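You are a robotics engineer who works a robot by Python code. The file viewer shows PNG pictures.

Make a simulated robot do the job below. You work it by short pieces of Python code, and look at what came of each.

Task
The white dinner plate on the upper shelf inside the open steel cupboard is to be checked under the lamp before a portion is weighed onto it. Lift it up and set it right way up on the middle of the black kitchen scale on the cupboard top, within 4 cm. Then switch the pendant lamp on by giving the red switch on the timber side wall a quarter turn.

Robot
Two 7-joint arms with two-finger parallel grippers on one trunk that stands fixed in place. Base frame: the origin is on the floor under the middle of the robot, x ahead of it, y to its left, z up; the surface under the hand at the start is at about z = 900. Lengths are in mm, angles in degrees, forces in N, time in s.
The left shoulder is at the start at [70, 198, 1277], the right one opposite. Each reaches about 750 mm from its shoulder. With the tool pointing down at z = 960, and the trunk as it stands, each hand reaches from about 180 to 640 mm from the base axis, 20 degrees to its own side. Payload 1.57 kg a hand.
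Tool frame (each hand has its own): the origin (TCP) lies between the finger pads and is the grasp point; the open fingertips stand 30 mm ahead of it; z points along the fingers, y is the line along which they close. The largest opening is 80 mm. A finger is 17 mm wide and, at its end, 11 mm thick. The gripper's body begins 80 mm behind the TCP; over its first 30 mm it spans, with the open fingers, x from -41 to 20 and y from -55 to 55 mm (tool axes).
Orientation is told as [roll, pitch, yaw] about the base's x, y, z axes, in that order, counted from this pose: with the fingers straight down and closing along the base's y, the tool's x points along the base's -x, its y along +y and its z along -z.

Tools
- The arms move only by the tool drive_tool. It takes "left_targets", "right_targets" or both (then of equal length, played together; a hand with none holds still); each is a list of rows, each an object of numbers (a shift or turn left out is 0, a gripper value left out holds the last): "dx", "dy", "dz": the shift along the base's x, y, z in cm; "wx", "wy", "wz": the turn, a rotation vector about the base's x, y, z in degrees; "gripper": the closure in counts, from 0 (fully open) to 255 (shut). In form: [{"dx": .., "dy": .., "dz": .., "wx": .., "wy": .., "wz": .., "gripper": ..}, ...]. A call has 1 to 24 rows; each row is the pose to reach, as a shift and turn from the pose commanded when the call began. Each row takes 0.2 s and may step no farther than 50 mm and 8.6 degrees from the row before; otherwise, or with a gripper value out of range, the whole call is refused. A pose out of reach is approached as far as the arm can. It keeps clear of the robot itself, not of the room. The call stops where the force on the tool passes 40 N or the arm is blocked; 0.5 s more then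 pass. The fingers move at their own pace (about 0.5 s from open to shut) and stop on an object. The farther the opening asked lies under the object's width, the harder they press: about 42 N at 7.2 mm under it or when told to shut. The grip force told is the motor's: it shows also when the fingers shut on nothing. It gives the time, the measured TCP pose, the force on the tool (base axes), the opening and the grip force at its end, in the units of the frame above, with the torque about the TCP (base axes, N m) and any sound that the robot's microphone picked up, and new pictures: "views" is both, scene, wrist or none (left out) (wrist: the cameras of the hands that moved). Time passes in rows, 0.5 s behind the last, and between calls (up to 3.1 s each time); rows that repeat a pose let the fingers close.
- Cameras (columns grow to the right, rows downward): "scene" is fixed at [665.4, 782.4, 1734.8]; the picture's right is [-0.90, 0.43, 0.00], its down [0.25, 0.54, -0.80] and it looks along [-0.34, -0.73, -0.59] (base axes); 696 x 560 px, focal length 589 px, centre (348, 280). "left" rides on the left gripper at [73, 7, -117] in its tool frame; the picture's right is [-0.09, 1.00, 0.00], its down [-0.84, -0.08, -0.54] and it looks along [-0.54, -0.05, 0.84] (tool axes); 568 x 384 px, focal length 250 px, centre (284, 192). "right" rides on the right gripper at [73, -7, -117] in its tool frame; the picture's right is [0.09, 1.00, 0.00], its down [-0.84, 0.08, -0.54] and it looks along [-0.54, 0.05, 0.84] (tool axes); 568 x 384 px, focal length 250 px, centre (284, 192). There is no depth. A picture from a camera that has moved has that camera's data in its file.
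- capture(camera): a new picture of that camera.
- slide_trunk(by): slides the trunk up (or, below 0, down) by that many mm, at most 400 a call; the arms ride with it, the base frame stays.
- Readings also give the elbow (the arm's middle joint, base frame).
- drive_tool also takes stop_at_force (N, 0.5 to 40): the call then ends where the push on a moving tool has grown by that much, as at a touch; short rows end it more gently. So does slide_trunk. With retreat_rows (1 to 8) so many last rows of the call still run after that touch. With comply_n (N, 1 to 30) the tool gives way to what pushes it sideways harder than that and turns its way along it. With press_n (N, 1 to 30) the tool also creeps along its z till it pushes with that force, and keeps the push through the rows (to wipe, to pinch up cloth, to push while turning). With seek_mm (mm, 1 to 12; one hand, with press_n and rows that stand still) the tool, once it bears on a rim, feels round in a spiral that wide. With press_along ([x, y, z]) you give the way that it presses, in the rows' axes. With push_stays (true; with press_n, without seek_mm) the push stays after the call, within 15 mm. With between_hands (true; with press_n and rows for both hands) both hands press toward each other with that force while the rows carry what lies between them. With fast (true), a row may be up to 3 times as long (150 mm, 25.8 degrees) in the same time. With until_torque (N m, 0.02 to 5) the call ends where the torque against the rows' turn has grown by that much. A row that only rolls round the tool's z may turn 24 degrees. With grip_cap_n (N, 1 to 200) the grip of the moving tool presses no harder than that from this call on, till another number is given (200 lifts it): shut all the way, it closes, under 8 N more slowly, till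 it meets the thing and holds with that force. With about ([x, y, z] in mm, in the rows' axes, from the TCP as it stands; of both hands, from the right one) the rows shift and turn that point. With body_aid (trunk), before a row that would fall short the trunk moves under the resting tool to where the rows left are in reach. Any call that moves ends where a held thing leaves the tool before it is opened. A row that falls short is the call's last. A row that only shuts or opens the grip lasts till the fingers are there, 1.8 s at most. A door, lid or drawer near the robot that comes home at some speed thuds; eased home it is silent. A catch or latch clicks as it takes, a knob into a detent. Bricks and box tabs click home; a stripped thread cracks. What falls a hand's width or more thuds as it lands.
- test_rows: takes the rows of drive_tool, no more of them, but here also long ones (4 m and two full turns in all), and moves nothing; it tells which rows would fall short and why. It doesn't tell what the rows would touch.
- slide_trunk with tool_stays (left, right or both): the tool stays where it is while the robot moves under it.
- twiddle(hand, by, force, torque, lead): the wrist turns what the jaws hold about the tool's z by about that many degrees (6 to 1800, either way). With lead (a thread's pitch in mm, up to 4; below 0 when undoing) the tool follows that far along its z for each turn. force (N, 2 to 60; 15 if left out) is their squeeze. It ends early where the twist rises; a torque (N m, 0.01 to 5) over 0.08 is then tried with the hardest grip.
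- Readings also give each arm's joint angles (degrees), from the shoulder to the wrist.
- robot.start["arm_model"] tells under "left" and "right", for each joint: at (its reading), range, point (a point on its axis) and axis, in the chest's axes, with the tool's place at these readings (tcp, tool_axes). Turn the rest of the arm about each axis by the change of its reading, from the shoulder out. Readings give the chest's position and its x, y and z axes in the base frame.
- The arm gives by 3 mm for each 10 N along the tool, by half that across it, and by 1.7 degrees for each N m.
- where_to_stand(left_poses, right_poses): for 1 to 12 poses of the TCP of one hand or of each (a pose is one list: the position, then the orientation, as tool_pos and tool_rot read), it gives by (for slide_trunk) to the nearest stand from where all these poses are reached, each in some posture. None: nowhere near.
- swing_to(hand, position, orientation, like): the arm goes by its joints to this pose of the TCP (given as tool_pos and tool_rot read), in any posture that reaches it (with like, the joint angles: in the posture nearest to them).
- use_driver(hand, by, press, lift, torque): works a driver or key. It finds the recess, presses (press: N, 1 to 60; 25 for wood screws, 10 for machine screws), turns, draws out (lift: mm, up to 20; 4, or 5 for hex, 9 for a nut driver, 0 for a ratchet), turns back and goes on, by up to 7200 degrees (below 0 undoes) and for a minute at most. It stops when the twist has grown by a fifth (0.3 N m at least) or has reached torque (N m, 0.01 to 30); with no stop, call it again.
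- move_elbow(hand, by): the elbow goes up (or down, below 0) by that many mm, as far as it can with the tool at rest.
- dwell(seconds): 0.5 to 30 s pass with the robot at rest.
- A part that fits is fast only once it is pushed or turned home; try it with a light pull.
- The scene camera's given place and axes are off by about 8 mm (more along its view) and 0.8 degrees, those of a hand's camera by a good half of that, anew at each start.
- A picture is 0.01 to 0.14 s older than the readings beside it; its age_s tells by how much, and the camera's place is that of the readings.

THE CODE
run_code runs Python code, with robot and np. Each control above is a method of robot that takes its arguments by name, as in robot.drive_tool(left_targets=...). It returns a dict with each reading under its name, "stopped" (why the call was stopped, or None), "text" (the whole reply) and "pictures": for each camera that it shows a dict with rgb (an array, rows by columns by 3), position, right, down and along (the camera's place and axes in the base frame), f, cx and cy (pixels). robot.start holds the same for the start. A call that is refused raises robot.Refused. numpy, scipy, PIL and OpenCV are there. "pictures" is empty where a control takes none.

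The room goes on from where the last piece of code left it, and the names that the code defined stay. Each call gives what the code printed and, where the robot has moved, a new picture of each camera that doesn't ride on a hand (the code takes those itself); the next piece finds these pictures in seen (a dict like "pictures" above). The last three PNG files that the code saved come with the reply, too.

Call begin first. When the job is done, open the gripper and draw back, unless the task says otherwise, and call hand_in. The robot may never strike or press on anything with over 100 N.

Request:
begin()

```text
The code runs in /workdir/runs/start0.
time_s: 0.0
left_tool_pos: [328.4, 41.3, 1394.1]
left_tool_rot: [0.0, 0.1, 0.0]
left_ft_force: [0.2, -0.1, -0.6]
left_moment: [0.01, -0.01, 0.0]
left_opening: 80.1
left_gripper_force: 0.1
left_joint angles: [142.7, 23.0, -98.3, 72.9, -45.5, 115.2, -123.4]
left_elbow: [217.5, 270.4, 1464.7]
right_tool_pos: [426.9, -307.1, 1308.5]
right_tool_rot: [-0.1, 0.1, 0.0]
right_ft_force: [0.4, 0.6, -0.3]
right_moment: [-0.05, 0.0, -0.02]
right_opening: 80.0
right_gripper_force: 0.0
right_joint angles: [-16.9, 133.2, 39.6, 92.3, 132.5, -101.2, 28.3]
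right_elbow: [142.2, -370.5, 1444.3]
trunk travel left (down, up): [-850.0, 90.0]
chest position: [2.9, -1.1, 1276.0]
chest axes: [[1.0, -0.0002, -0.0022], [0.0002, 1.0, 0.0007], [0.0022, -0.0007, 1.0]]
at 0 s; pictures: scene
```

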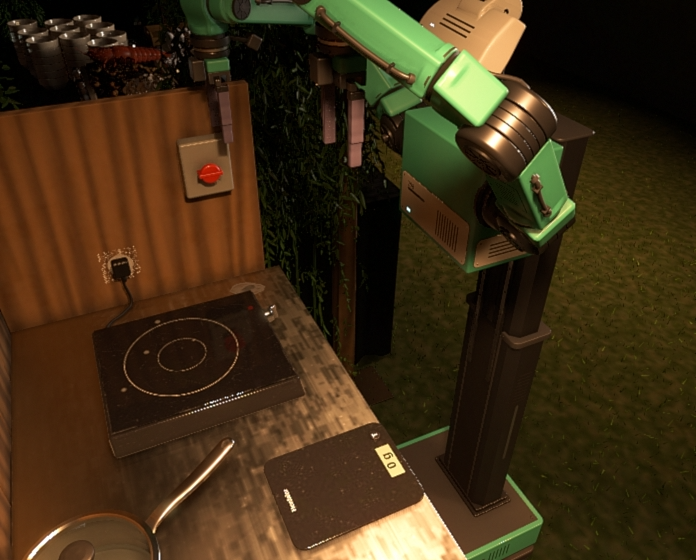

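```python
from PIL import Image
import json
print({k:v for k,v in robot.start.items() if k not in('pictures','text')})
def save(p,name,s=2):
    im=Image.fromarray(p['rgb']); im=im.resize((im.width*s,im.height*s),Image.LANCZOS); im.save(name)
L0=robot.capture('left'); R0=robot.capture('right')
print(L0.keys())
L0=L0['pictures']['left']; R0=R0['pictures']['right']
S0=robot.start['pictures']['scene']
save(L0,'l.png');save(R0,'r.png');save(S0,'s.png')
for p in (L0,R0,S0): print({k:v for k,v in p.items() if k!='rgb'})
```

```text
{'stopped': None, 'time_s': 0.0, 'left_tool_pos': [328.4, 41.3, 1394.1], 'left_tool_rot': [0.0, 0.1, 0.0], 'left_ft_force': [0.2, -0.1, -0.6], 'left_moment': [0.01, -0.01, 0.0], 'left_opening': 80.1, 'left_gripper_force': 0.1, 'left_joint angles': [142.7, 23.0, -98.3, 72.9, -45.5, 115.2, -123.4], 'left_elbow': [217.5, 270.4, 1464.7], 'right_tool_pos': [426.9, -307.1, 1308.5], 'right_tool_rot': [-0.1, 0.1, 0.0], 'right_ft_force': [0.4, 0.6, -0.3], 'right_moment': [-0.05, 0.0, -0.02], 'right_opening': 80.0, 'right_gripper_force': 0.0, 'right_joint angles': [-16.9, 133.2, 39.6, 92.3, 132.5, -101.2, 28.3], 'right_elbow': [142.2, -370.5, 1444.3], 'trunk travel left (down, up)': [-850.0, 90.0], 'chest position': [2.9, -1.1, 1276.0], 'chest axes': [[1.0, -0.0002, -0.0022], [0.0002, 1.0, 0.0007], [0.0022, -0.0007, 1.0]], 'arm_model': {'left': {'at': [142.67, 23.02, -98.27, 72.85, -45.5, 115.15, -123.39], 'range': [[-66.0, 170.0], [-23.0, 147.0], [-147.0, 147.0], [2.0, 144.0], [-164.0, 164.0], [-115.0, 115.0], [-172.0, 172.0]], 'point': [[67.2, 134.5, 0.4], [67.2, 199.3, 0.3], [108.9, 228.6, 55.2], [215.9, 271.8, 189.6], [273.2, 220.8, 246.3], [321.7, 42.8, 329.2], [321.8, 42.7, 274.2]], 'axis': [[0.0, -1.0, 0.0007], [-0.7965, 0.0004, 0.6047], [-0.5565, -0.3915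, -0.7328], [0.7542, 0.1318, -0.6433], [-0.4971, 0.7547, -0.4281], [0.8346, 0.5508, 0.0019], [-0.0035, 0.0018, 1.0]], 'slides': [False, False, False, False, False, False, False], 'tcp': [322.4, 42.4, 119.2], 'tool_axes': [[-1.0, -0.0006, -0.0035], [-0.0006, 1.0, -0.0018], [0.0035, -0.0018, -1.0]]}, 'right': {'at': [-16.87, 133.21, 39.63, 92.28, 132.54, -101.19, 28.32], 'range': [[-66.0, 170.0], [-23.0, 147.0], [-147.0, 147.0], [2.0, 144.0], [-164.0, 164.0], [-115.0, 115.0], [-172.0, 172.0]], 'point': [[67.2, -132.6, 0.6], [67.2, -197.4, 0.6], [82.0, -252.0, 49.8], [140.7, -367.3, 170.7], [225.9, -344.5, 207.1], [420.4, -304.8, 245.4], [420.6, -304.9, 190.4]], 'axis': [[0.0, -1.0, 0.0007], [-0.9576, 0.0002, 0.2881], [0.1973, -0.7283, 0.6562], [-0.449, 0.5279, 0.7209], [0.863, 0.4655, 0.1966], [0.4743, -0.8803, 0.0023], [0.0034, -0.0008, -1.0]], 'slides': [False, False, False, False, False, False, False], 'tcp': [421.2, -305.0, 35.4], 'tool_axes': [[-1.0, 0.0, -0.0034], [0.0001, 1.0, -0.0008], [0.0034, -0.0008, -1.0]]}}}
Traceback (most recent call last):
  File "code1", line 7, in <module>
    L0=robot.capture('left'); R0=robot.capture('right')
TypeError: Robot.__getattr__.<locals>.call() takes 0 positional arguments but 1 was given
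at 0 s; pictures: none, as the robot has not moved
```

```python
L0=robot.capture(camera='left'); R0=robot.capture(camera='right')
print(L0.keys())
L0=L0['pictures']['left']; R0=R0['pictures']['right']
S0=robot.start['pictures']['scene']
save(L0,'l.png');save(R0,'r.png');save(S0,'s.png')
for p in (L0,R0,S0): print({k:v for k,v in p.items() if k!='rgb'})
```

```text
dict_keys(['stopped', 'text', 'taken', 'pictures'])
{'position': array([ 254.7,   47.6, 1512.7]), 'right': array([9.080e-02, 9.959e-01, 2.000e-04]), 'down': array([ 0.8369, -0.0764,  0.542 ]), 'along': array([ 0.5397, -0.0491, -0.8405]), 'f': 249.9, 'cx': 284.0, 'cy': 192.0, 'age_s': 0.04}
{'position': array([ 352.5, -313.9, 1426.8]), 'right': array([-0.0911,  0.9959,  0.001 ]), 'down': array([0.8369, 0.076 , 0.5421]), 'along': array([ 0.5397,  0.0502, -0.8403]), 'f': 249.9, 'cx': 284.0, 'cy': 192.0, 'age_s': 0.043}
{'position': array([ 665.4,  782.4, 1734.8]), 'right': array([-0.9041,  0.4273,  0.    ]), 'down': array([ 0.2539,  0.5373, -0.8043]), 'along': array([-0.3437, -0.7271, -0.5943]), 'f': 588.6, 'cx': 348.0, 'cy': 280.0, 'age_s': 0.099}
at 0 s; pictures: l.png, r.png, s.png
```

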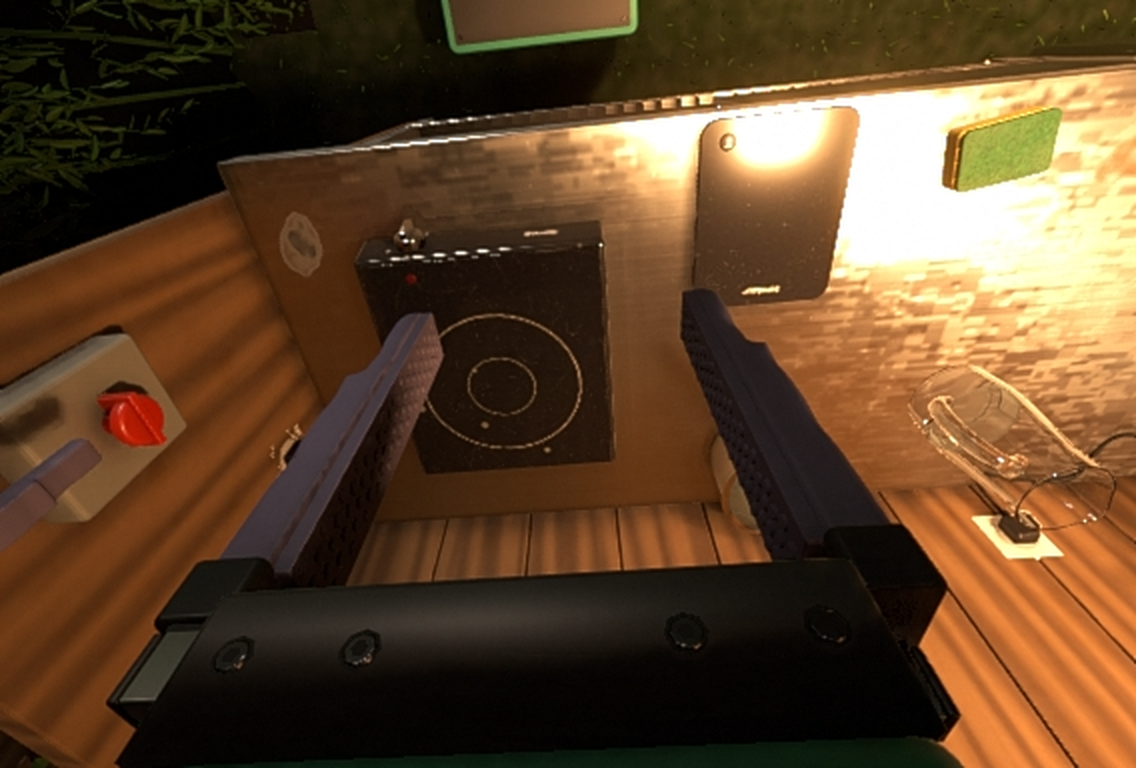

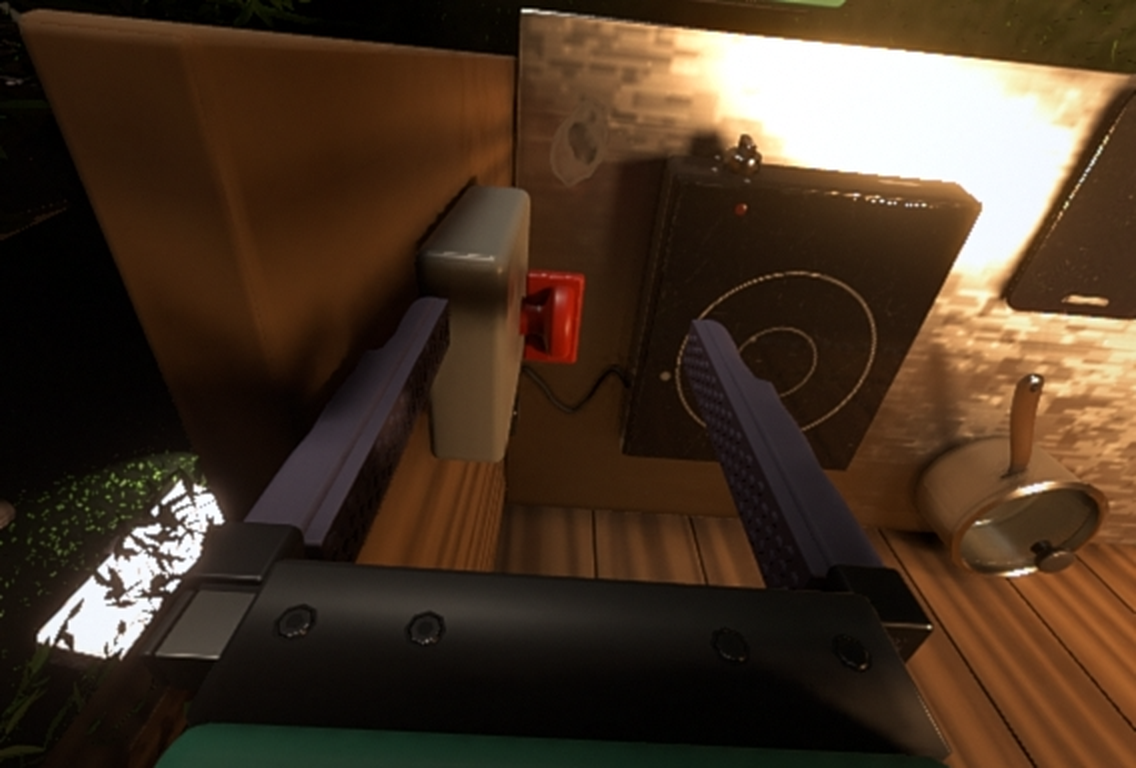

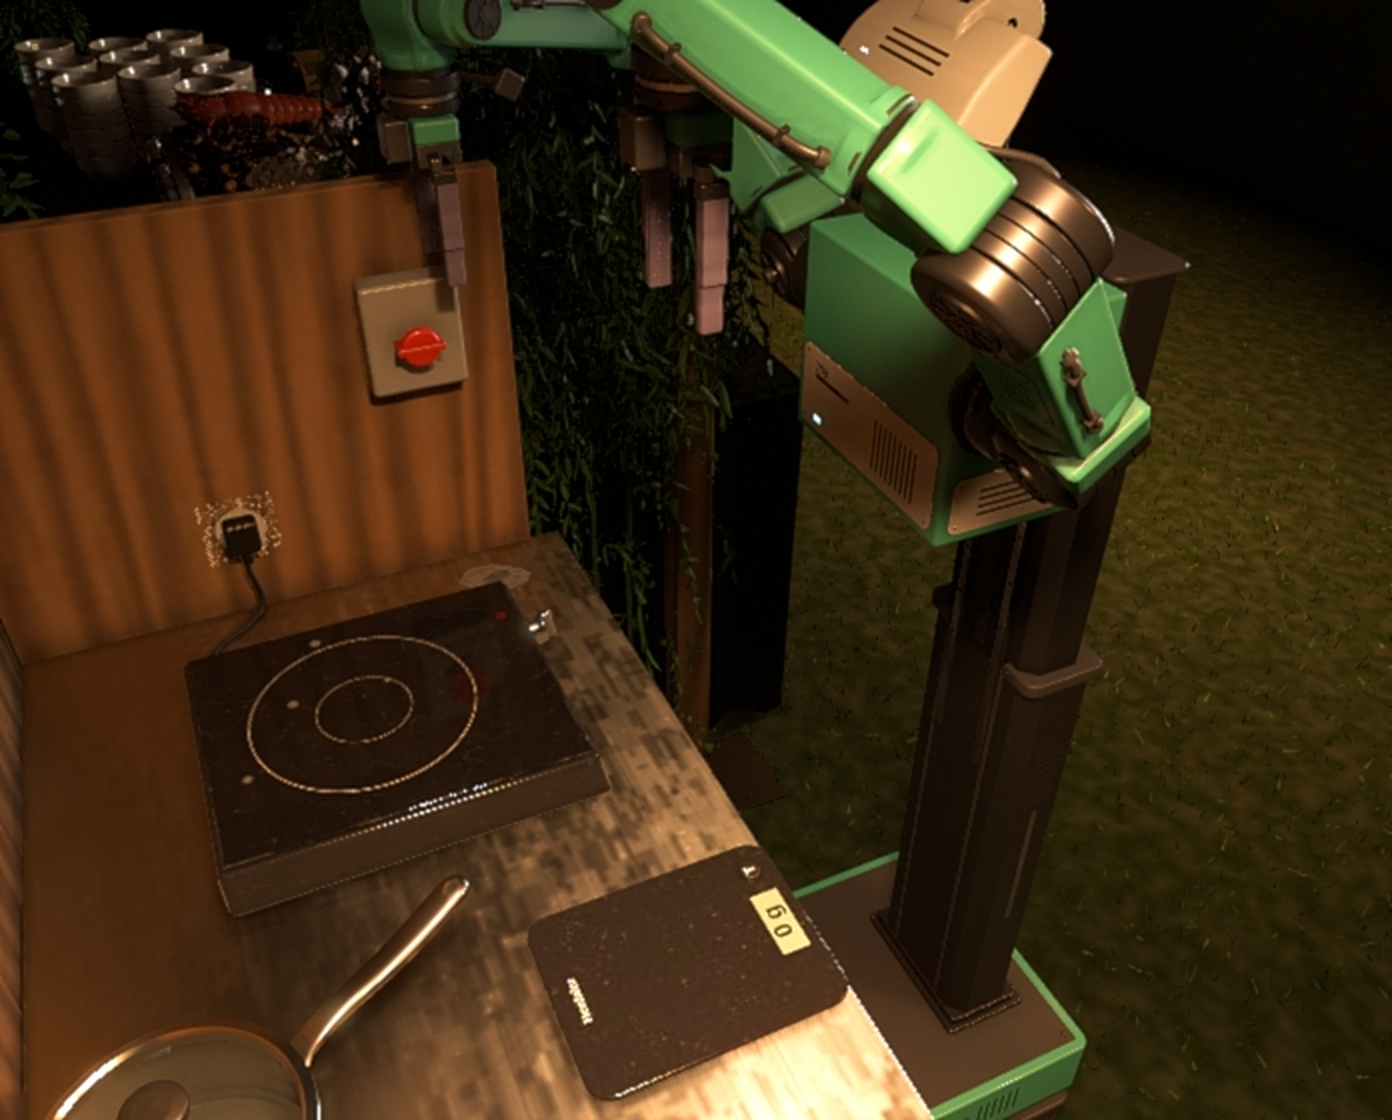

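```python
def ray(p,u,v):
    d=np.array(p['along'])+np.array(p['right'])*(u-p['cx'])/p['f']+np.array(p['down'])*(v-p['cy'])/p['f']
    return np.array(p['position'],float),d/np.linalg.norm(d)
def onplane(p,u,v,val,ax=2):
    o,d=ray(p,u,v); return o+d*(val-o[ax])/d[ax]
def tri(obs):
    A=np.zeros((3,3));b=np.zeros(3)
    for p,u,v in obs:
        o,d=ray(p,u,v);M=np.eye(3)-np.outer(d,d);A+=M;b+=M@o
    X=np.linalg.solve(A,b)
    res=[np.linalg.norm(np.cross(X-ray(*ob)[0],ray(*ob)[1])) for ob in obs]
    return X.round(1),np.round(res,1)
def proj(p,X):
    d=np.array(X,float)-np.array(p['position'])
    z=d@p['along']; return np.array([p['cx']+p['f']*(d@p['right'])/z,p['cy']+p['f']*(d@p['down'])/z])
np.set_printoptions(suppress=True,precision=1)
print('corner',tri([(L0,220/2,162/2),(R0,522/2,11/2),(S0,560/2,533/2)]))
print('hob led',tri([(L0,411/2,279/2),(R0,741/2,209/2),(S0,501/2,616/2)]))
print('switch',tri([(L0,135/2,420/2),(R0,580/2,318/2),(S0,420/2,349/2)]))
print('scale btn',tri([(L0,728/2,142/2),(S0,751/2,872/2)]))
print('scale logo',tri([(L0,762/2,291/2),(R0,1085/2,300/2),(S0,580/2,1001/2)]))
for uv in [(220,162),(600,120),(1130,68)]: print(onplane(L0,uv[0]/2,uv[1]/2,900))
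for uv in [(700,120),(860,104),(826,297),(693,306)]: print('sc',onplane(L0,uv[0]/2,uv[1]/2,920))
for uv in [(765,840),(855,995),(600,1103),(524,925)]: print('scS',onplane(S0,uv[0]/2,uv[1]/2,920))
for uv in [(447,52),(637,32)]: print('base',onplane(L0,uv[0]/2,uv[1]/2,150))
```

```text
corner (array([ 315.5, -353.6,  904. ]), array([2.7, 5.1, 3.4]))
hob led (array([ 446.4, -150.1,  970.3]), array([1.4, 1.6, 0.9]))
switch (array([ 455.3, -300.2, 1207.3]), array([2.6, 1.7, 2.3]))
scale btn (array([343.1, 212.3, 919.4]), array([0.5, 0.5]))
scale logo (array([519.1, 267.5, 920.8]), array([1.5, 0.8, 1.8]))
[ 314.  -353.9  900. ]
[311.   77.5 900. ]
[313.1 627.2 900. ]
sc [318.7 181.4 920. ]
sc [318.9 345.8 920. ]
sc [534.3 350.9 920. ]
sc [531.4 183.4 920. ]
scS [316.6 186.8 920. ]
scS [325.4 352.1 920. ]
scS [536.4 348.4 920. ]
scS [537.1 180.8 920. ]
base [ 211.3 -224.2  150. ]
base [213.2 206.1 150. ]
at 0 s; pictures: none, as the robot has not moved
```

```python
from scipy.spatial.transform import Rotation as Rot
R00=np.diag([-1.,1,-1])
def rpy2R(r): return Rot.from_euler('xyz',r,degrees=True).as_matrix()@R00
def R2rpy(R): return Rot.from_matrix(R@R00.T).as_euler('xyz',degrees=True)
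last=dict(robot.start)
def upd(r):
    for k,v in r.items():
        if k not in('pictures','text'): last[k]=v
    return r
def pose(h): return np.array(last[h+'_tool_pos'],float),rpy2R(last[h+'_tool_rot'])
def mkrows(h,P,R=None,step=30,astep=6,grip=None,frm=None):
    p0,R0_=frm if frm is not None else pose(h)
    if R is None: R=R0_
    d=np.array(P,float)-p0; w=Rot.from_matrix(R@R0_.T).as_rotvec(degrees=True)
    n=max(1,int(np.ceil(max(np.linalg.norm(d)/step,np.linalg.norm(w)/astep))))
    rows=[]
    for i in range(1,n+1):
        t=i/n; row=dict(dx=d[0]*t/10,dy=d[1]*t/10,dz=d[2]*t/10,wx=w[0]*t,wy=w[1]*t,wz=w[2]*t)
        row={k:float(v) for k,v in row.items()}
        if grip is not None: row['gripper']=grip
        rows.append(row)
    return rows
def show(h):
    print(h,'pos',last[h+'_tool_pos'],'rot',last[h+'_tool_rot'],'F',last[h+'_ft_force'],'M',last[h+'_moment'],'open',last[h+'_opening'],'gf',last[h+'_gripper_force'],'\n  q',last[h+'_joint angles'],'elb',last[h+'_elbow'],'chest',last['chest position'],'stopped',last['stopped'])
def test(h,P,R=None,**k):
    rows=mkrows(h,P,R,**k)
    r=robot.test_rows(**{h+'_targets':rows}); print(r['text']); return r
def go(h,P,R=None,step=30,astep=6,grip=None,quiet=False,**kw):
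    rows=mkrows(h,P,R,step,astep,grip)
    assert len(rows)<=24,len(rows)
    r=upd(robot.drive_tool(**{h+'_targets':rows},**kw))
    if not quiet: show(h)
    return r
def cap(c,name=None,s=2,gamma=1.0):
    p=robot.capture(camera=c)['pictures'][c]
    if name:
        a=p['rgb'].astype(float)/255; a=(a**gamma*255).astype(np.uint8)
        im=Image.fromarray(a); im.resize((im.width*s,im.height*s),Image.LANCZOS).save(name)
    return p
test('left',[230,450,1300],rpy2R([0,0,0]))
test('left',[200,500,1150],rpy2R([0,-20,0]))
```

```text
left hand would fall short: row 7, 8, 9, 10, 11, 12, 13, 14, 15 (row 7: joint 1, 6 at its end (1 is at the shoulder); short by 24.0 mm and 0.0 degrees; another posture of the arm reaches the last pose; with body_aid the robot looks for a place from which the rows are in reach)
left hand would fall short: row 9, 10, 11, 12, 13, 14, 15, 16, 17, 18 (row 9: joint 1, 6 at its end (1 is at the shoulder); short by 28.0 mm and 1.0 degrees; another posture of the arm reaches the last pose; with body_aid the robot looks for a place from which the rows are in reach)
at 0 s; pictures: scene
```

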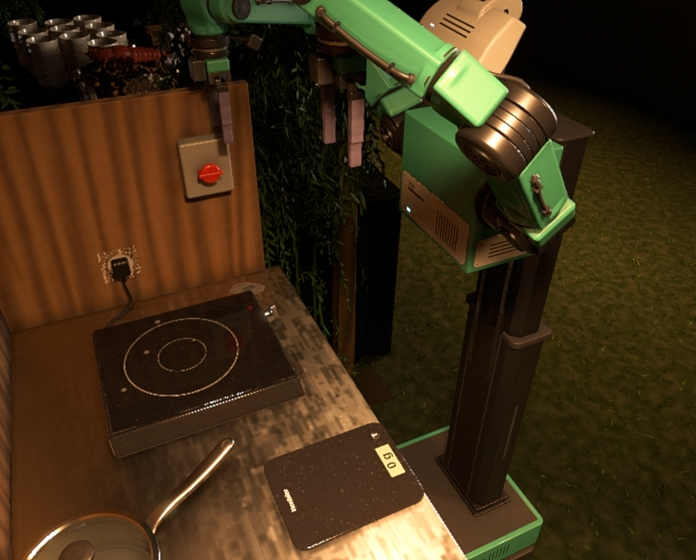

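```python
from scipy.optimize import least_squares
AM=robot.start['arm_model']
def rotm(ax,a):
    x,y,z=ax;c=np.cos(a);s=np.sin(a);C=1-c
    return np.array([[c+x*x*C,x*y*C-z*s,x*z*C+y*s],[y*x*C+z*s,c+y*y*C,y*z*C-x*s],[z*x*C-y*s,z*y*C+x*s,c+z*z*C]])
_m={h:dict(at=np.array(AM[h]['at']),pt=np.array(AM[h]['point']),ax=np.array([np.array(a)/np.linalg.norm(a) for a in AM[h]['axis']]),tcp=np.array(AM[h]['tcp']),ta=np.array(AM[h]['tool_axes']).T,rng=np.array(AM[h]['range'])) for h in AM}
def fk(h,q,cz=None):
    m=_m[h];R=np.eye(3);t=np.zeros(3);pts=[];axs=[]
    C=np.array(last['chest position'],float); CA=np.array(last['chest axes']).T
    if cz is not None: C=np.array([C[0],C[1],cz])
    for i in range(7):
        pts.append(R@m['pt'][i]+t);axs.append(R@m['ax'][i])
        Ri=rotm(m['ax'][i],np.radians(q[i]-m['at'][i]))
        t=t+R@(m['pt'][i]-Ri@m['pt'][i]);R=R@Ri
    P=R@m['tcp']+t
    return CA@P+C,CA@R@m['ta'],np.array(pts)@CA.T+C,np.array(axs)@CA.T
def ik(h,P,R,q0,cz=None,it=60,margin=3):
    q=np.array(q0,float);rng=_m[h]['rng'];lo=rng[:,0]+margin;hi=rng[:,1]-margin
    q=np.clip(q,lo,hi)
    for k in range(it):
        p,r,pts,axs=fk(h,q,cz)
        e=np.r_[(P-p)/200,Rot.from_matrix(R@r.T).as_rotvec()]
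        if np.linalg.norm(e)<1e-3: return q,True
        J=np.vstack([np.cross(axs,p-pts).T/200,axs.T])
        free=np.ones(7,bool)
        for _ in range(3):
            Jf=J*free
            dq=np.degrees(Jf.T@np.linalg.solve(Jf@Jf.T+0.003*np.eye(6),e))
            bad=((q<=lo+1e-6)&(dq<0))|((q>=hi-1e-6)&(dq>0))
            if not bad.any():break
            free&=~bad
        mx=np.abs(dq).max()
        if mx>20:dq*=20/mx
        q=np.clip(q+dq,lo,hi)
    return q,False
def iks(h,P,R,cz=None,n=40,seed=0):
    rs=np.random.RandomState(seed);rng=_m[h]['rng'];out=[]
    for i in range(n):
        q,ok=ik(h,np.array(P,float),R,rs.uniform(rng[:,0],rng[:,1]),cz)
        if ok:
            mg=np.minimum(q-rng[:,0],rng[:,1]-q).min()
            out.append((mg,q,fk(h,q,cz)[2]))
    out.sort(key=lambda x:-x[0]);return out
for h in('left','right'):
    p,r,pts,_=fk(h,last[h+'_joint angles']);print(p,R2rpy(r));print(pts)
print(fk('left',[0,0,0,0,0,0,0])[:3])
for P,r in [([200,450,1100],[0,-15,0])]:
    for mg,q,pts in iks('left',P,rpy2R(r))[:15]: print(round(mg),q,pts[3],pts[5])
```

```text
[ 325.3   41.3 1394.3] [ 0.  -0.1 -0. ]
[[  70.1  133.4 1276.3]
 [  70.1  198.2 1276.3]
 [ 111.9  227.4 1331.2]
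 [ 219.2  270.4 1465.4]
 [ 276.6  219.3 1521.9]
 [ 325.1   41.1 1604.4]
 [ 325.1   41.2 1549.4]]
[ 424.1 -306.4 1309.9] [-0.1 -0.  -0. ]
[[  70.1 -133.7 1276.4]
 [  70.1 -198.5 1276.3]
 [  85.  -253.2 1325.4]
 [ 144.  -368.6 1446.1]
 [ 229.3 -345.8 1482.2]
 [ 423.9 -306.2 1519.9]
 [ 424.  -306.3 1464.9]]
(array([ 70.2, 255.5, 531.3]), array([[-1.,  0., -0.],
       [ 0.,  1., -0.],
       [ 0., -0., -1.]]), array([[  70.1,  133.4, 1276.3],
       [  70.1,  198.2, 1276.4],
       [  70.1,  198.2, 1201.5],
       [  97.9,  198.2, 1026.5],
       [  70.1,  198.2,  935.3],
       [  70.1,  255.5,  741.3],
       [  70.1,  255.6,  686.3]]))
16 [  96.    -1.    84.7  122.1  -85.1  -99.1 -120.3] [ 318.8  221.4 1305.1] [ 145.7  450.  1302.9]
9 [-57.   33.3  87.7 122.2 -98.8 104.4 154.7] [ -91.6  358.6 1170.1] [ 145.6  450.1 1302.8]
7 [  86.2   -0.    80.3  122.3  -78.7 -107.8 -118.8] [ 319.7  225.3 1264.4] [ 145.7  450.  1302.9]
5 [  83.3    0.3   79.1  122.4  -76.7 -110.4 -118.2] [ 318.7  226.8 1252.5] [ 145.6  450.  1302.8]
3 [ -47.4   32.5   86.1  122.5 -104.3  111.6  153. ] [ -72.9  355.7 1142.5] [ 145.5  450.  1302.9]
3 [  81.9    0.5   78.4  122.4  -75.7 -111.7 -117.8] [ 318.   227.6 1246.7] [ 145.7  450.  1302.9]
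at 0 s; pictures: none, as the robot has not moved
```

```python
for P,r in [([250,300,1100],[0,0,0]),([250,450,1050],[0,0,0]),([230,550,1050],[0,0,0]),([250,500,1100],[0,-15,0]),([250,500,1100],[0,-15,-30]),([220,600,1100],[0,0,-30])]:
    print(P,r); test('left',P,rpy2R(r))
    for mg,q,pts in iks('left',P,rpy2R(r))[:8]: print('   ',round(mg),q,pts[3],pts[5])
```

```text
[250, 300, 1100] [0, 0, 0]
every row is in reach
    9 [ 116.   112.5 -103.7  135.2  -89.4  104.3 -156. ] [   9.5  439.4 1239.5] [ 250.  300. 1310.]
    9 [  96.7  111.8  -87.7  135.2  -85.7   97.7 -156.4] [   3.3  440.5 1269.6] [ 250.   300.1 1310. ]
    8 [  52.3  120.4  -53.   135.7  -75.    79.4 -160.1] [  -4.4  425.  1355.1] [ 249.9  300.1 1310. ]
    4 [ -45.6   64.5   61.6  135.2  -93.6  111.5 -156.3] [  18.4  434.3 1207.2] [ 250.   300.1 1310. ]
    3 [ -63.    67.4   75.5  135.2  -89.6  104.6 -156. ] [   9.9  439.2 1237.9] [ 250.   300.1 1310. ]
    3 [ -63.    67.4   75.5  135.2  -89.6  104.6 -156. ] [   9.9  439.2 1237.9] [ 250.   300.1 1310. ]
    3 [  29.3  137.2  -41.2  136.9  -61.3   61.2 -169. ] [   4.6  381.4 1435.6] [ 250.   300.1 1310. ]
[250, 450, 1050] [0, 0, 0]
left hand would fall short: row 15, 16, 17, 18 (row 15: joint 7 at its end (1 is at the shoulder); short by 11.0 mm and 0.0 degrees; another posture of the arm reaches the last pose; with body_aid the robot looks for a place from which the rows are in reach)
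    14 [155.2  12.2 116.4 129.8  32.8  32.5  88.5] [ 181.8  275.3 1487.9] [ 249.9  450.1 1260. ]
    14 [153.4  10.9 116.3 130.4  36.3  33.4  85.9] [ 189.   269.7 1486. ] [ 250.  450. 1260.]
    11 [ 81.6 -12.3  86.5 110.6 -82.9 -94.4 -97.7] [ 317.6  171.8 1241.3] [ 250.   449.9 1260.1]
    9 [ 69.9 124.5 -80.2 134.9  93.2 -77.2  11.1] [ -39.7  419.7 1321.6] [ 249.9  449.9 1260. ]
    9 [ 73.6 -14.3  85.2 134.7 101.  101.5  61.4] [ 309.6  163.1 1208.3] [ 249.8  450.  1260. ]
    8 [ 75.6 -14.5  86.2 134.7 100.   99.8  61.2] [ 311.5  162.3 1216. ] [ 249.8  450.  1260. ]
    7 [ 40.  127.4 -67.6 111.3 -68.9  62.3 164.6] [  -6.2  412.2 1383.9] [ 249.9  450.1 1260. ]
    7 [ 12.4 139.8 -61.2 114.3 -44.8  44.3 150.5] [  45.6  378.  1450.4] [ 249.8  450.1 1260.1]
[230, 550, 1050] [0, 0, 0]
left hand would fall short: row 10, 11, 12, 13, 14, 15, 16, 17, 18, 19, 20, 21 (row 10: joint 1, 6 at its end (1 is at the shoulder); short by 18.0 mm and 0.0 degrees; another posture of the arm reaches the last pose; with body_aid the robot looks for a place from which the rows are in reach)
    30 [107.5  11.2  99.3 113.6  78.8  71.8  58.5] [ 300.2  273.4 1344.1] [ 229.8  549.9 1260. ]
    25 [  86.    11.3   90.2   88.8  -86.1  -90.5 -100.1] [ 309.1  274.4 1259.6] [ 230.  550. 1260.]
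    23 [ 98.9 120.1 -96.7  88.8 -94.5  90.9 148.9] [ -29.6  428.2 1257.5] [ 229.9  550.1 1260. ]
    21 [148.5  25.9 108.3 108.5  34.   42.8  81.5] [ 189.   330.9 1453.6] [ 229.9  550.1 1260. ]
    21 [149.5  26.4 108.3 108.2  32.4  42.4  82.5] [ 185.5  332.7 1454.6] [ 229.9  550.1 1260. ]
    20 [ 28.2 127.3 -71.4  91.4 -52.1  58.2 139.2] [  16.3  412.8 1395.7] [ 229.9  550.1 1260. ]
    18 [ 109.8  123.7 -104.   113.7   81.1  -96.7   -9.1] [ -36.8  421.1 1230.7] [ 229.9  549.9 1260. ]
    18 [ 79.    9.   89.  113.7  98.9  96.8  58. ] [ 308.2  264.5 1230.5] [ 229.8  550.  1260. ]
[250, 500, 1100] [0, -15, 0]
left hand would fall short: row 10, 11, 12, 13, 14, 15, 16, 17, 18, 19 (row 10: joint 6 at its end (1 is at the shoulder); short by 15.0 mm and 0.0 degrees; another posture of the arm reaches the last pose; with body_aid the robot looks for a place from which the rows are in reach)
    18 [  95.3    3.3   85.6  105.8  -82.   -97.4 -108.1] [ 316.7  240.  1301.4] [ 195.7  500.  1302.9]
    16 [ 89.6 131.3 -86.2 105.7 -82.3  79.8 154.1] [ -73.8  404.3 1279.2] [ 195.5  500.1 1302.9]
    14 [ 96.2   0.7  88.7 130.1  95.8  96.7  49.7] [ 318.1  228.8 1303.9] [ 195.5  500.  1302.8]
    13 [115.3 133.9 -96.6 130.2  85.1 -95.3  -3.6] [ -67.2  397.3 1207.8] [ 195.5  499.9 1302.8]
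    12 [ 128.5  132.7  -98.7  106.  -102.9  102.7  153.1] [ -43.9  400.6 1180.2] [ 195.6  500.1 1302.8]
    9 [ 134.2  133.5 -100.3  106.1 -106.3  106.1  152.1] [ -35.5  398.2 1166.7] [ 195.6  500.1 1302.8]
    9 [ 48.8 138.3 -76.  107.9 -55.3  55.  143.8] [ -52.2  384.6 1392.6] [ 195.6  500.1 1302.8]
    8 [ -46.5   44.    74.7  129.9   77.6 -106.7   -5.2] [ -41.8  391.  1160.3] [ 195.5  499.9 1302.8]
[250, 500, 1100] [0, -15, -30]
left hand would fall short: row 12, 13, 14, 15, 16, 17, 18, 19 (row 12: joint 6, 7 at its end (1 is at the shoulder); short by 25.0 mm and 2.0 degrees; another posture of the arm reaches the last pose; with body_aid the robot looks for a place from which the rows are in reach)
    20 [106.9 127.1 -93.3  97.9 -85.8  93.7 122. ] [ -52.4  414.3 1237.5] [ 202.9  527.3 1302.8]
    19 [ 86.4 127.6 -86.3  98.4 -74.7  82.8 120.1] [ -59.9  413.2 1286.4] [ 202.9  527.3 1302.8]
    16 [ 60.  131.2 -78.7  99.8 -58.4  68.8 113.9] [ -52.   404.1 1353.1] [ 202.9  527.3 1302.9]
    16 [ 59.9 131.3 -78.7  99.8 -58.3  68.7 113.9] [ -52.   404.  1353.4] [ 202.8  527.2 1302.7]
    15 [ 118.   130.2  -96.8  122.7   91.9 -100.   -35.3] [ -52.2  406.8 1207.6] [ 202.8  527.1 1302.8]
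    15 [119.  127.8 -97.3  97.9 -92.4 100.3 122.1] [ -42.8  412.7 1209.6] [ 202.9  527.3 1302.8]
    14 [ 97.9   5.8  88.2 122.7  88.4 100.5  22. ] [ 313.4  251.  1310.9] [ 202.8  527.2 1302.8]
    14 [  96.9    8.3   87.4   97.9  -86.5 -101.5 -135.3] [ 311.4  261.8 1306.5] [ 203.   527.2 1302.9]
[220, 600, 1100] [0, 0, -30]
left hand would fall short: row 9, 10, 11, 12, 13, 14, 15, 16, 17, 18, 19, 20, 21, 22 (row 9: joint 1, 6 at its end (1 is at the shoulder); short by 15.0 mm and 1.0 degrees; another posture of the arm reaches the last pose; with body_aid the robot looks for a place from which the rows are in reach)
    41 [117.1  21.3  92.7  99.1  66.4  74.3  33.6] [ 269.1  314.6 1376.5] [ 219.9  600.  1310. ]
    40 [116.3  21.2  92.4  99.2  67.   74.8  33.3] [ 270.5  314.2 1374.1] [ 219.8  599.9 1310. ]
    37 [112.2  20.8  91.1  99.4  70.7  78.   32.1] [ 277.5  312.7 1360.3] [ 219.9  600.1 1310. ]
    34 [108.   20.5  89.7  99.7  74.3  81.3  31. ] [ 283.5  311.7 1345.6] [ 219.9  600.  1310. ]
    26 [ 48.8 121.1 -70.8  75.5 -65.9  79.  105.6] [  -4.   425.7 1353.4] [ 220.   600.1 1310. ]
    24 [ 42.5 122.7 -69.8  76.  -60.9  75.9 104.2] [   1.   422.6 1366.2] [ 219.9  600.1 1310. ]
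    22 [  93.7   23.2   86.1   74.5  -92.6  -93.3 -127.8] [ 288.3  322.1 1292.3] [ 220.  600. 1310.]
    18 [ 29.6 128.9 -57.5  98.2 122.5 -67.7 -56.5] [  14.6  407.4 1404.2] [ 219.9  599.9 1310. ]
at 0 s; pictures: scene
```

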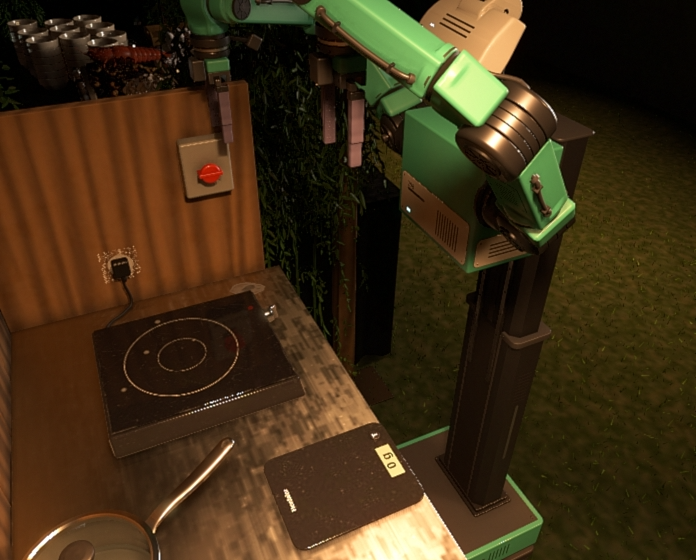

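```python
go('left',[250,300,1100],rpy2R([0,0,0]))
L1=cap('left','l.png',gamma=0.7)
```

```text
left pos [248.5, 299.7, 1099.0] rot [0.0, 0.1, 0.0] F [-0.3, -0.1, -0.9] M [0.0, 0.01, 0.04] open 80.1 gf 0.1 
  q [122.7, 114.0, -109.1, 135.8, -91.0, 106.9, -156.2] elb [8.9, 437.9, 1230.0] chest [1.9, 0.6, 1278.0] stopped None
at 4 s; pictures: scene, l.png
```

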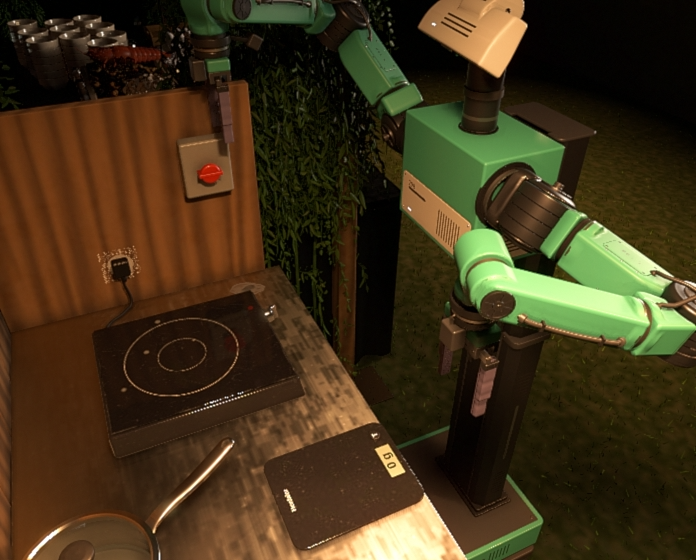

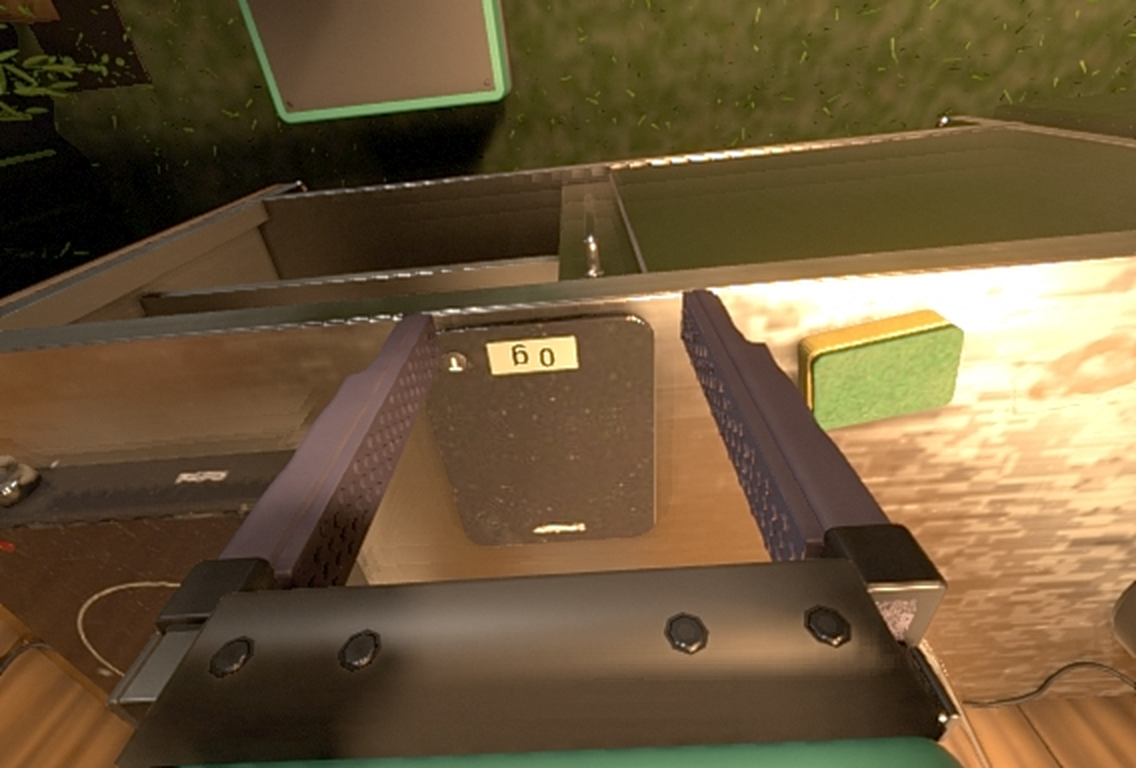

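```python
for uv in [(560,185),(557,280),(612,172),(648,272),(265,203),(280,278),(145,295),(556,257),(598,270),(590,235)]: print(uv,onplane(L1,uv[0]/2,uv[1]/2,340,0),onplane(L1,uv[0]/2,uv[1]/2,370,0))
def follow(h,q0,P0,R0_,P1,R1,n=10,cz=None):
    q=np.array(q0,float);w=Rot.from_matrix(R1@R0_.T).as_rotvec()
    for i in range(1,n+1):
        t=i/n;q,ok=ik(h,np.array(P0)+(np.array(P1)-P0)*t,Rot.from_rotvec(w*t).as_matrix()@R0_,q,cz)
    return q,ok,fk(h,q,cz)[2]
for P,r in [([220,260,760],[0,-15,-15]),([230,260,760],[0,-30,-25]),([230,240,750],[0,-25,-35])]:
    test('left',P,rpy2R(r))
    q,ok,pts=follow('left',last['left_joint angles'],*pose('left'),P,rpy2R(r));print(q,ok,pts[3],pts[5])
```

```text
(560, 185) [340.  278.8 364.7] [370.  273.5 208.6]
(557, 280) [340.  282.2 785.6] [370.  277.6 706.5]
(612, 172) [340.  367.7 297.5] [370.  378.7 129.1]
(648, 272) [340.  364.5 785.4] [370.  374.9 706.3]
(265, 203) [ 340.  -265.1  270.2] [ 370.  -369.9   96.8]
(280, 278) [340.  -16.1 709. ] [370.  -75.4 615.8]
(145, 295) [ 340.  -155.1  725.1] [ 370.  -239.8  634.9]
(556, 257) [340.  280.  721.1] [370.  274.9 630.2]
(598, 270) [340.  320.3 769.1] [370.  322.6 687. ]
(590, 235) [340.  316.9 655.6] [370.  318.6 552.7]
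every row is in reach
[  48.4   73.  -114.1  111.4 -161.    33.4 -112.9] True [ 134.5  431.3 1204.9] [167.8 274.1 962.9]
left hand would fall short: row 10, 11, 12 (row 10: joint 3, 5 at its end (1 is at the shoulder); short by 5.0 mm and 1.0 degrees; another posture of the arm reaches the last pose; with body_aid the robot looks for a place from which the rows are in reach)
[ -39.8   67.1  -20.9  105.7 -160.3   13.8 -152. ] True [  21.3  426.2 1179.8] [134.9 304.4 941.9]
every row is in reach
[   4.2   73.7  -68.2  105.1 -161.    17.7 -145.4] True [  86.4  432.3 1184. ] [157.5 291.  940.4]
at 4 s; pictures: scene
```

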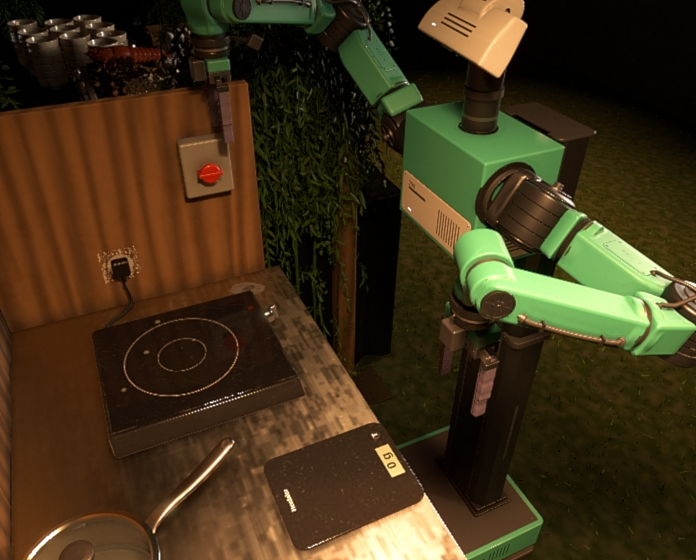

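```python
go('left',[215,280,980],rpy2R([0,-5,-10]))
test('left',[215,240,750],rpy2R([0,-22,-35]))
go('left',[215,240,750],rpy2R([0,-22,-35]),step=20)
L2=cap('left','l.png',gamma=0.6)
```

```text
left pos [215.7, 280.9, 980.7] rot [0.0, -5.1, -10.0] F [0.6, 0.2, 1.0] M [0.01, 0.01, 0.0] open 80.1 gf 0.2 
  q [80.5, 120.4, -105.8, 143.9, -108.5, 67.1, -163.9] elb [-33.9, 427.5, 1287.0] chest [1.6, -0.6, 1276.5] stopped None
every row is in reach
left pos [212.8, 239.8, 751.8] rot [-0.1, -22.0, -34.8] F [-0.3, -0.3, -1.2] M [-0.03, 0.0, 0.0] open 80.1 gf 0.1 
  q [10.8, 75.3, -76.9, 108.7, -164.2, 21.6, -139.7] elb [90.8, 432.2, 1192.7] chest [1.9, 0.3, 1277.4] stopped None
at 8 s; pictures: scene, l.png
```

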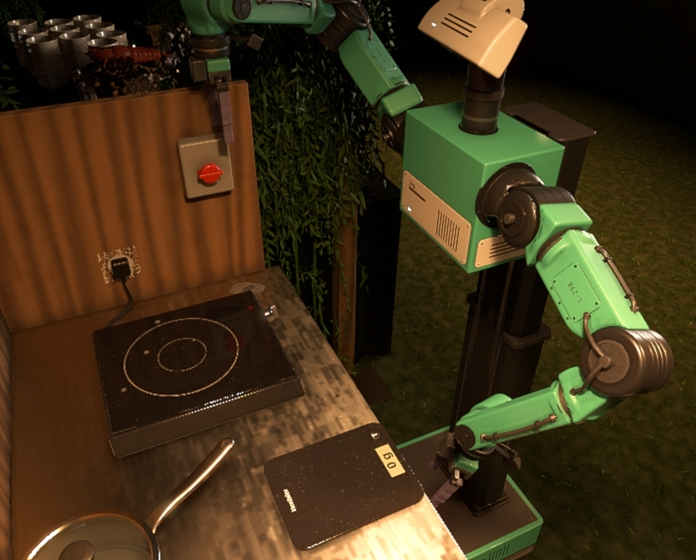

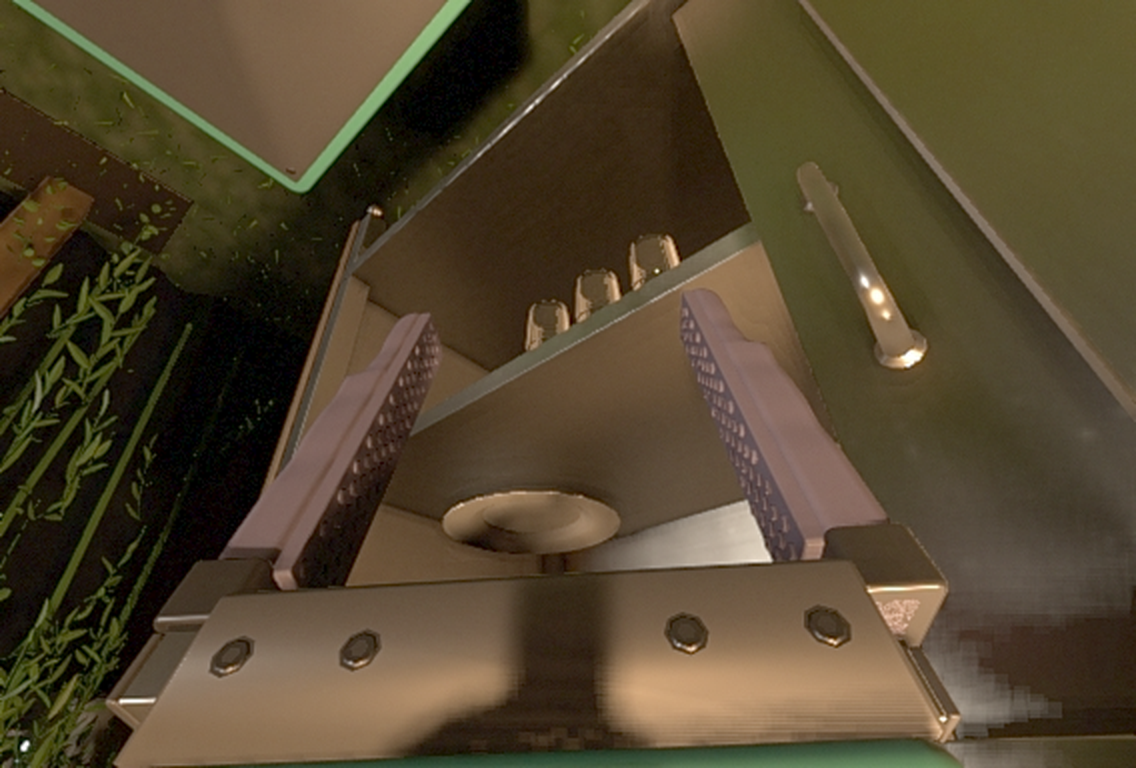

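```python
def line_y(obs):
    # line parallel to y: solve x,z
    A=[];b=[]
    for p,u,v in obs:
        o,d=ray(p,u,v);n=np.array([d[2],-d[0]]);n/=np.linalg.norm(n);A.append(n);b.append(n@o[[0,2]])
    A=np.array(A);b=np.array(b);x=np.linalg.lstsq(A,b,rcond=None)[0];return x,A@x-b
print('shelf',line_y([(L1,160/2,297/2),(L1,550/2,260/2),(L2,415/2,430/2),(L2,757/2,240/2)]))
print('bottom',line_y([(L1,280/2,200/2),(L1,550/2,174/2),(L2,355/2,272/2),(L2,640/2,8/2)]))
test('left',[215,100,750],rpy2R([0,-25,-35]))
test('left',[215,120,720],rpy2R([0,-35,-35]))
test('left',[230,150,720],rpy2R([0,-40,-25]))
```

```text
shelf (array([405.8, 537.3]), array([ 1.6, -1.5, -0.3,  0.3]))
bottom (array([352.8, 182. ]), array([-0.4,  0.4,  1.8, -1.9]))
left hand would fall short: row 5 (row 5: joint 5, 7 at its end (1 is at the shoulder); short by 27.0 mm and 1.0 degrees; another posture of the arm reaches the last pose; with body_aid the robot looks for a place from which the rows are in reach)
left hand would fall short: row 5 (row 5: joint 5, 7 at its end (1 is at the shoulder); short by 25.0 mm and 3.0 degrees; another posture of the arm reaches the last pose; with body_aid the robot looks for a place from which the rows are in reach)
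left hand would fall short: row 4 (row 4: joint 5, 7 at its end (1 is at the shoulder); short by 20.0 mm and 4.0 degrees; another posture of the arm reaches the last pose; with body_aid the robot looks for a place from which the rows are in reach)
at 8 s; pictures: scene
```

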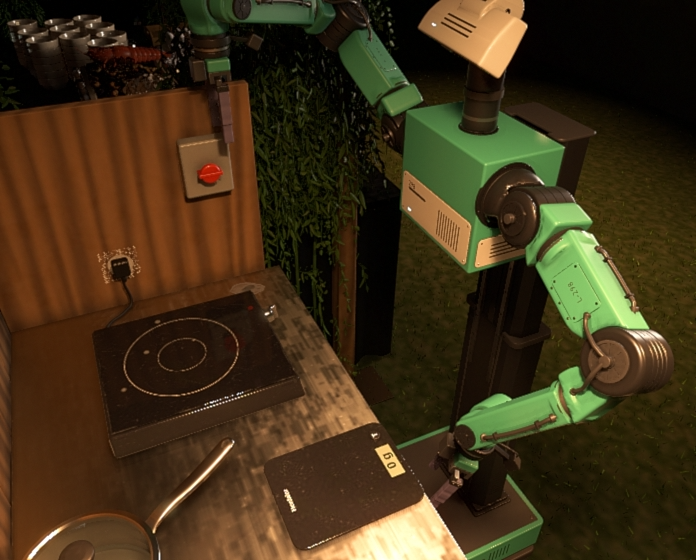

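```python
def crop(p,box,name,s=6,gamma=0.6,grid=10):
    from PIL import ImageDraw
    a=p['rgb'].astype(float)/255; a=(a**gamma*255).astype(np.uint8)
    im=Image.fromarray(a).crop(box); im=im.resize((im.width*s,im.height*s),Image.BICUBIC)
    d=ImageDraw.Draw(im)
    if grid:
        for u in range((box[0]//grid+1)*grid,box[2],grid):
            x=(u-box[0])*s;d.line([x,0,x,8],fill=(0,255,255));d.text((x+2,8),str(u),fill=(0,255,255))
        for v in range((box[1]//grid+1)*grid,box[3],grid):
            y=(v-box[1])*s;d.line([0,y,8,y],fill=(0,255,255));d.text((10,y-4),str(v),fill=(0,255,255))
    im.save(name)
crop(L2,(180,200,400,300),'c.png',s=6)
for z in (555,565):
  print([onplane(L2,u/2,v/2,z) for u,v in [(442,522),(530,490),(620,522),(530,554)]])
print('back corner',onplane(L2,607/2,540/2,537),onplane(L2,745/2,500/2,537),onplane(L2,385/2,505/2,537))
print('door edge',[onplane(L2,u/2,v/2,x,0) for u,v in[(750,222),(675,15)] for x in (350,370,390)])
print('door edge',[onplane(L1,u/2,v/2,x,0) for u,v in[(557,280),(560,185)] for x in (350,370,390)])
print('handle',tri([(L2,900/2,348/2),(L1,598/2,272/2)]))
```

```text
[array([ 586.8, -314.1,  555. ]), array([ 592.4, -133.3,  555. ]), array([ 783.9, -116.5,  555. ]), array([ 803.9, -332. ,  555. ])]
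[array([ 570.2, -291.7,  565. ]), array([ 575.6, -117.4,  565. ]), array([ 760.2, -101.2,  565. ]), array([ 779.6, -309. ,  565. ])]
back corner [ 887.7 -215.9  537. ] [885.9  54.3 537. ] [ 511.1 -357.3  537. ]
door edge [array([350. , 279.2, 579.6]), array([370. , 276.5, 557. ]), array([390. , 273.7, 534.4]), array([350. , 283.5, 262.4]), array([370. , 281.2, 211.5]), array([390. , 278.8, 160.7])]
door edge [array([350. , 280.7, 759.2]), array([370. , 277.6, 706.5]), array([390. , 274.5, 653.7]), array([350. , 277. , 312.6]), array([370. , 273.5, 208.6]), array([390. , 270. , 104.5])]
handle (array([372.4, 320. , 686.7]), array([2.4, 2.4]))
at 8 s; pictures: c.png
```

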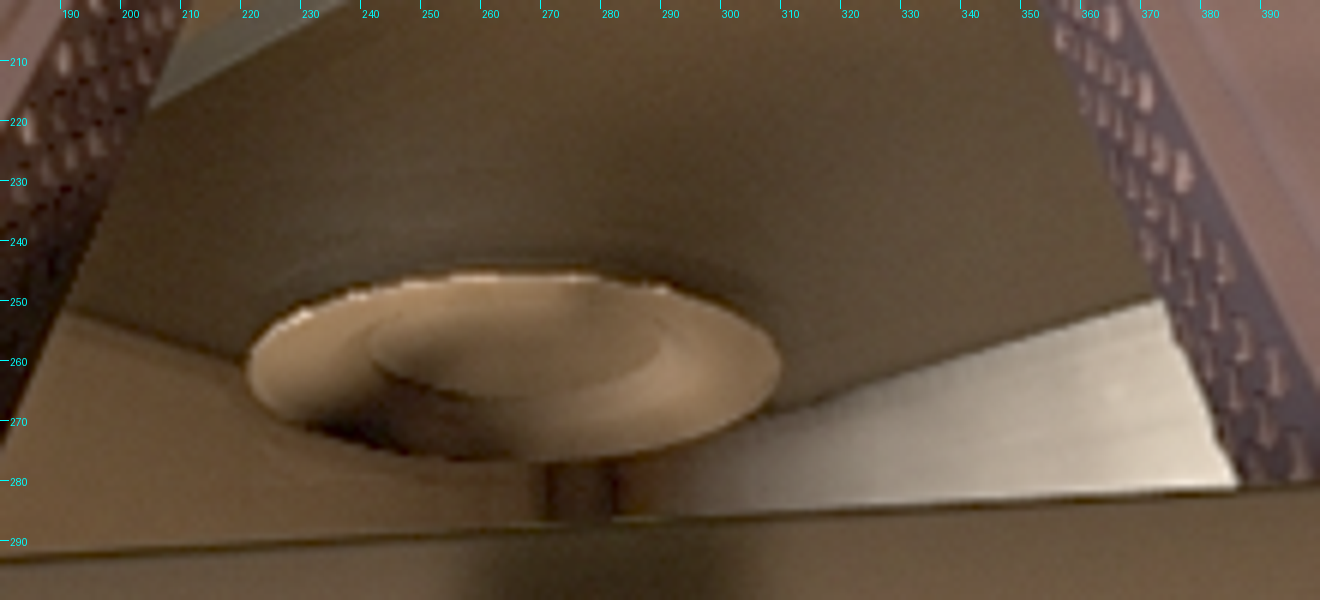

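```python
S1=seen['scene']
print('post',onplane(S0,695/2,735/2,0),onplane(L2,70/2,195/2,0),onplane(S0,780/2,712/2,0),onplane(S0,720/2,725/2,0))
print('wall top',onplane(S0,495/2,165/2,-355,1),onplane(S0,527/2,540/2,-355,1),onplane(S0,22/2,663/2,900))
print('chest', [onplane(S1,u,v,133,1) for u,v in[(469,272),(478,168),(562,146)]],[onplane(S1,u,v,-133,1) for u,v in[(402,210),(404,111)]])
print('column',[onplane(S0,u/2,v/2,150) for u,v in[(950,1028),(872,918),(1020,997)]])
print('hob',[onplane(S0,u/2,v/2,970) for u,v in[(505,582),(597,750),(222,868),(186,662)]])
print('sponge',[onplane(L1,u/2,v/2,930) for u,v in[(810,360),(960,322),(955,403),(818,428)]])
print('pan handle',tri([(R0,1034/2,380/2),(S0,459/2,885/2)]),tri([(R0,1055/2,558/2),(S0,153/2,1100/2)]))
r=robot.test_rows(right_targets=[dict(dx=-10.)]);print(r)
crop(S1,(340,0,696,400),'c.png',s=3,gamma=0.5,grid=50)
crop(S0,(200,0,450,400),'c2.png',s=3,gamma=0.4,grid=50)
```

```text
post [ -76.3 -791.3   -0. ] [ -17.1 -711.     0. ] [-267.5 -776.2    0. ] [-135.8 -795.5    0. ]
wall top [ 346.9 -355.  1358.4] [ 354.2 -355.   906.8] [ 911.8 -379.   900. ]
chest [array([ 130.1,  133. , 1148.9]), array([ 142.6,  133. , 1344.9]), array([ -17.8,  133. , 1350.1])] [array([ 109.1, -133. , 1127.6]), array([ 118.1, -133. , 1339.2])]
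column [array([-93.7,  51.9, 150. ]), array([ -93.4, -161.8,  150. ]), array([-219. ,   54.6,  150. ])]
hob [array([ 424.1, -204.6,  970. ]), array([426. ,  68.1, 970. ]), array([747.9,  61.5, 970. ]), array([ 746. , -214.7,  970. ])]
sponge [array([355.9, 452.3, 930. ]), array([336.2, 542.3, 930. ]), array([400.5, 559.4, 930. ]), array([414.4, 467.7, 930. ])]
pan handle (array([581.5, 183. , 998. ]), array([1.3, 1.3])) (array([ 795.5,  301.4, 1045.7]), array([6.2, 6.2]))
{'stopped': None, 'text': 'every row is in reach', 'every row is in reach': '', 'pictures': {}}
at 8 s; pictures: scene, c.png, c2.png
```

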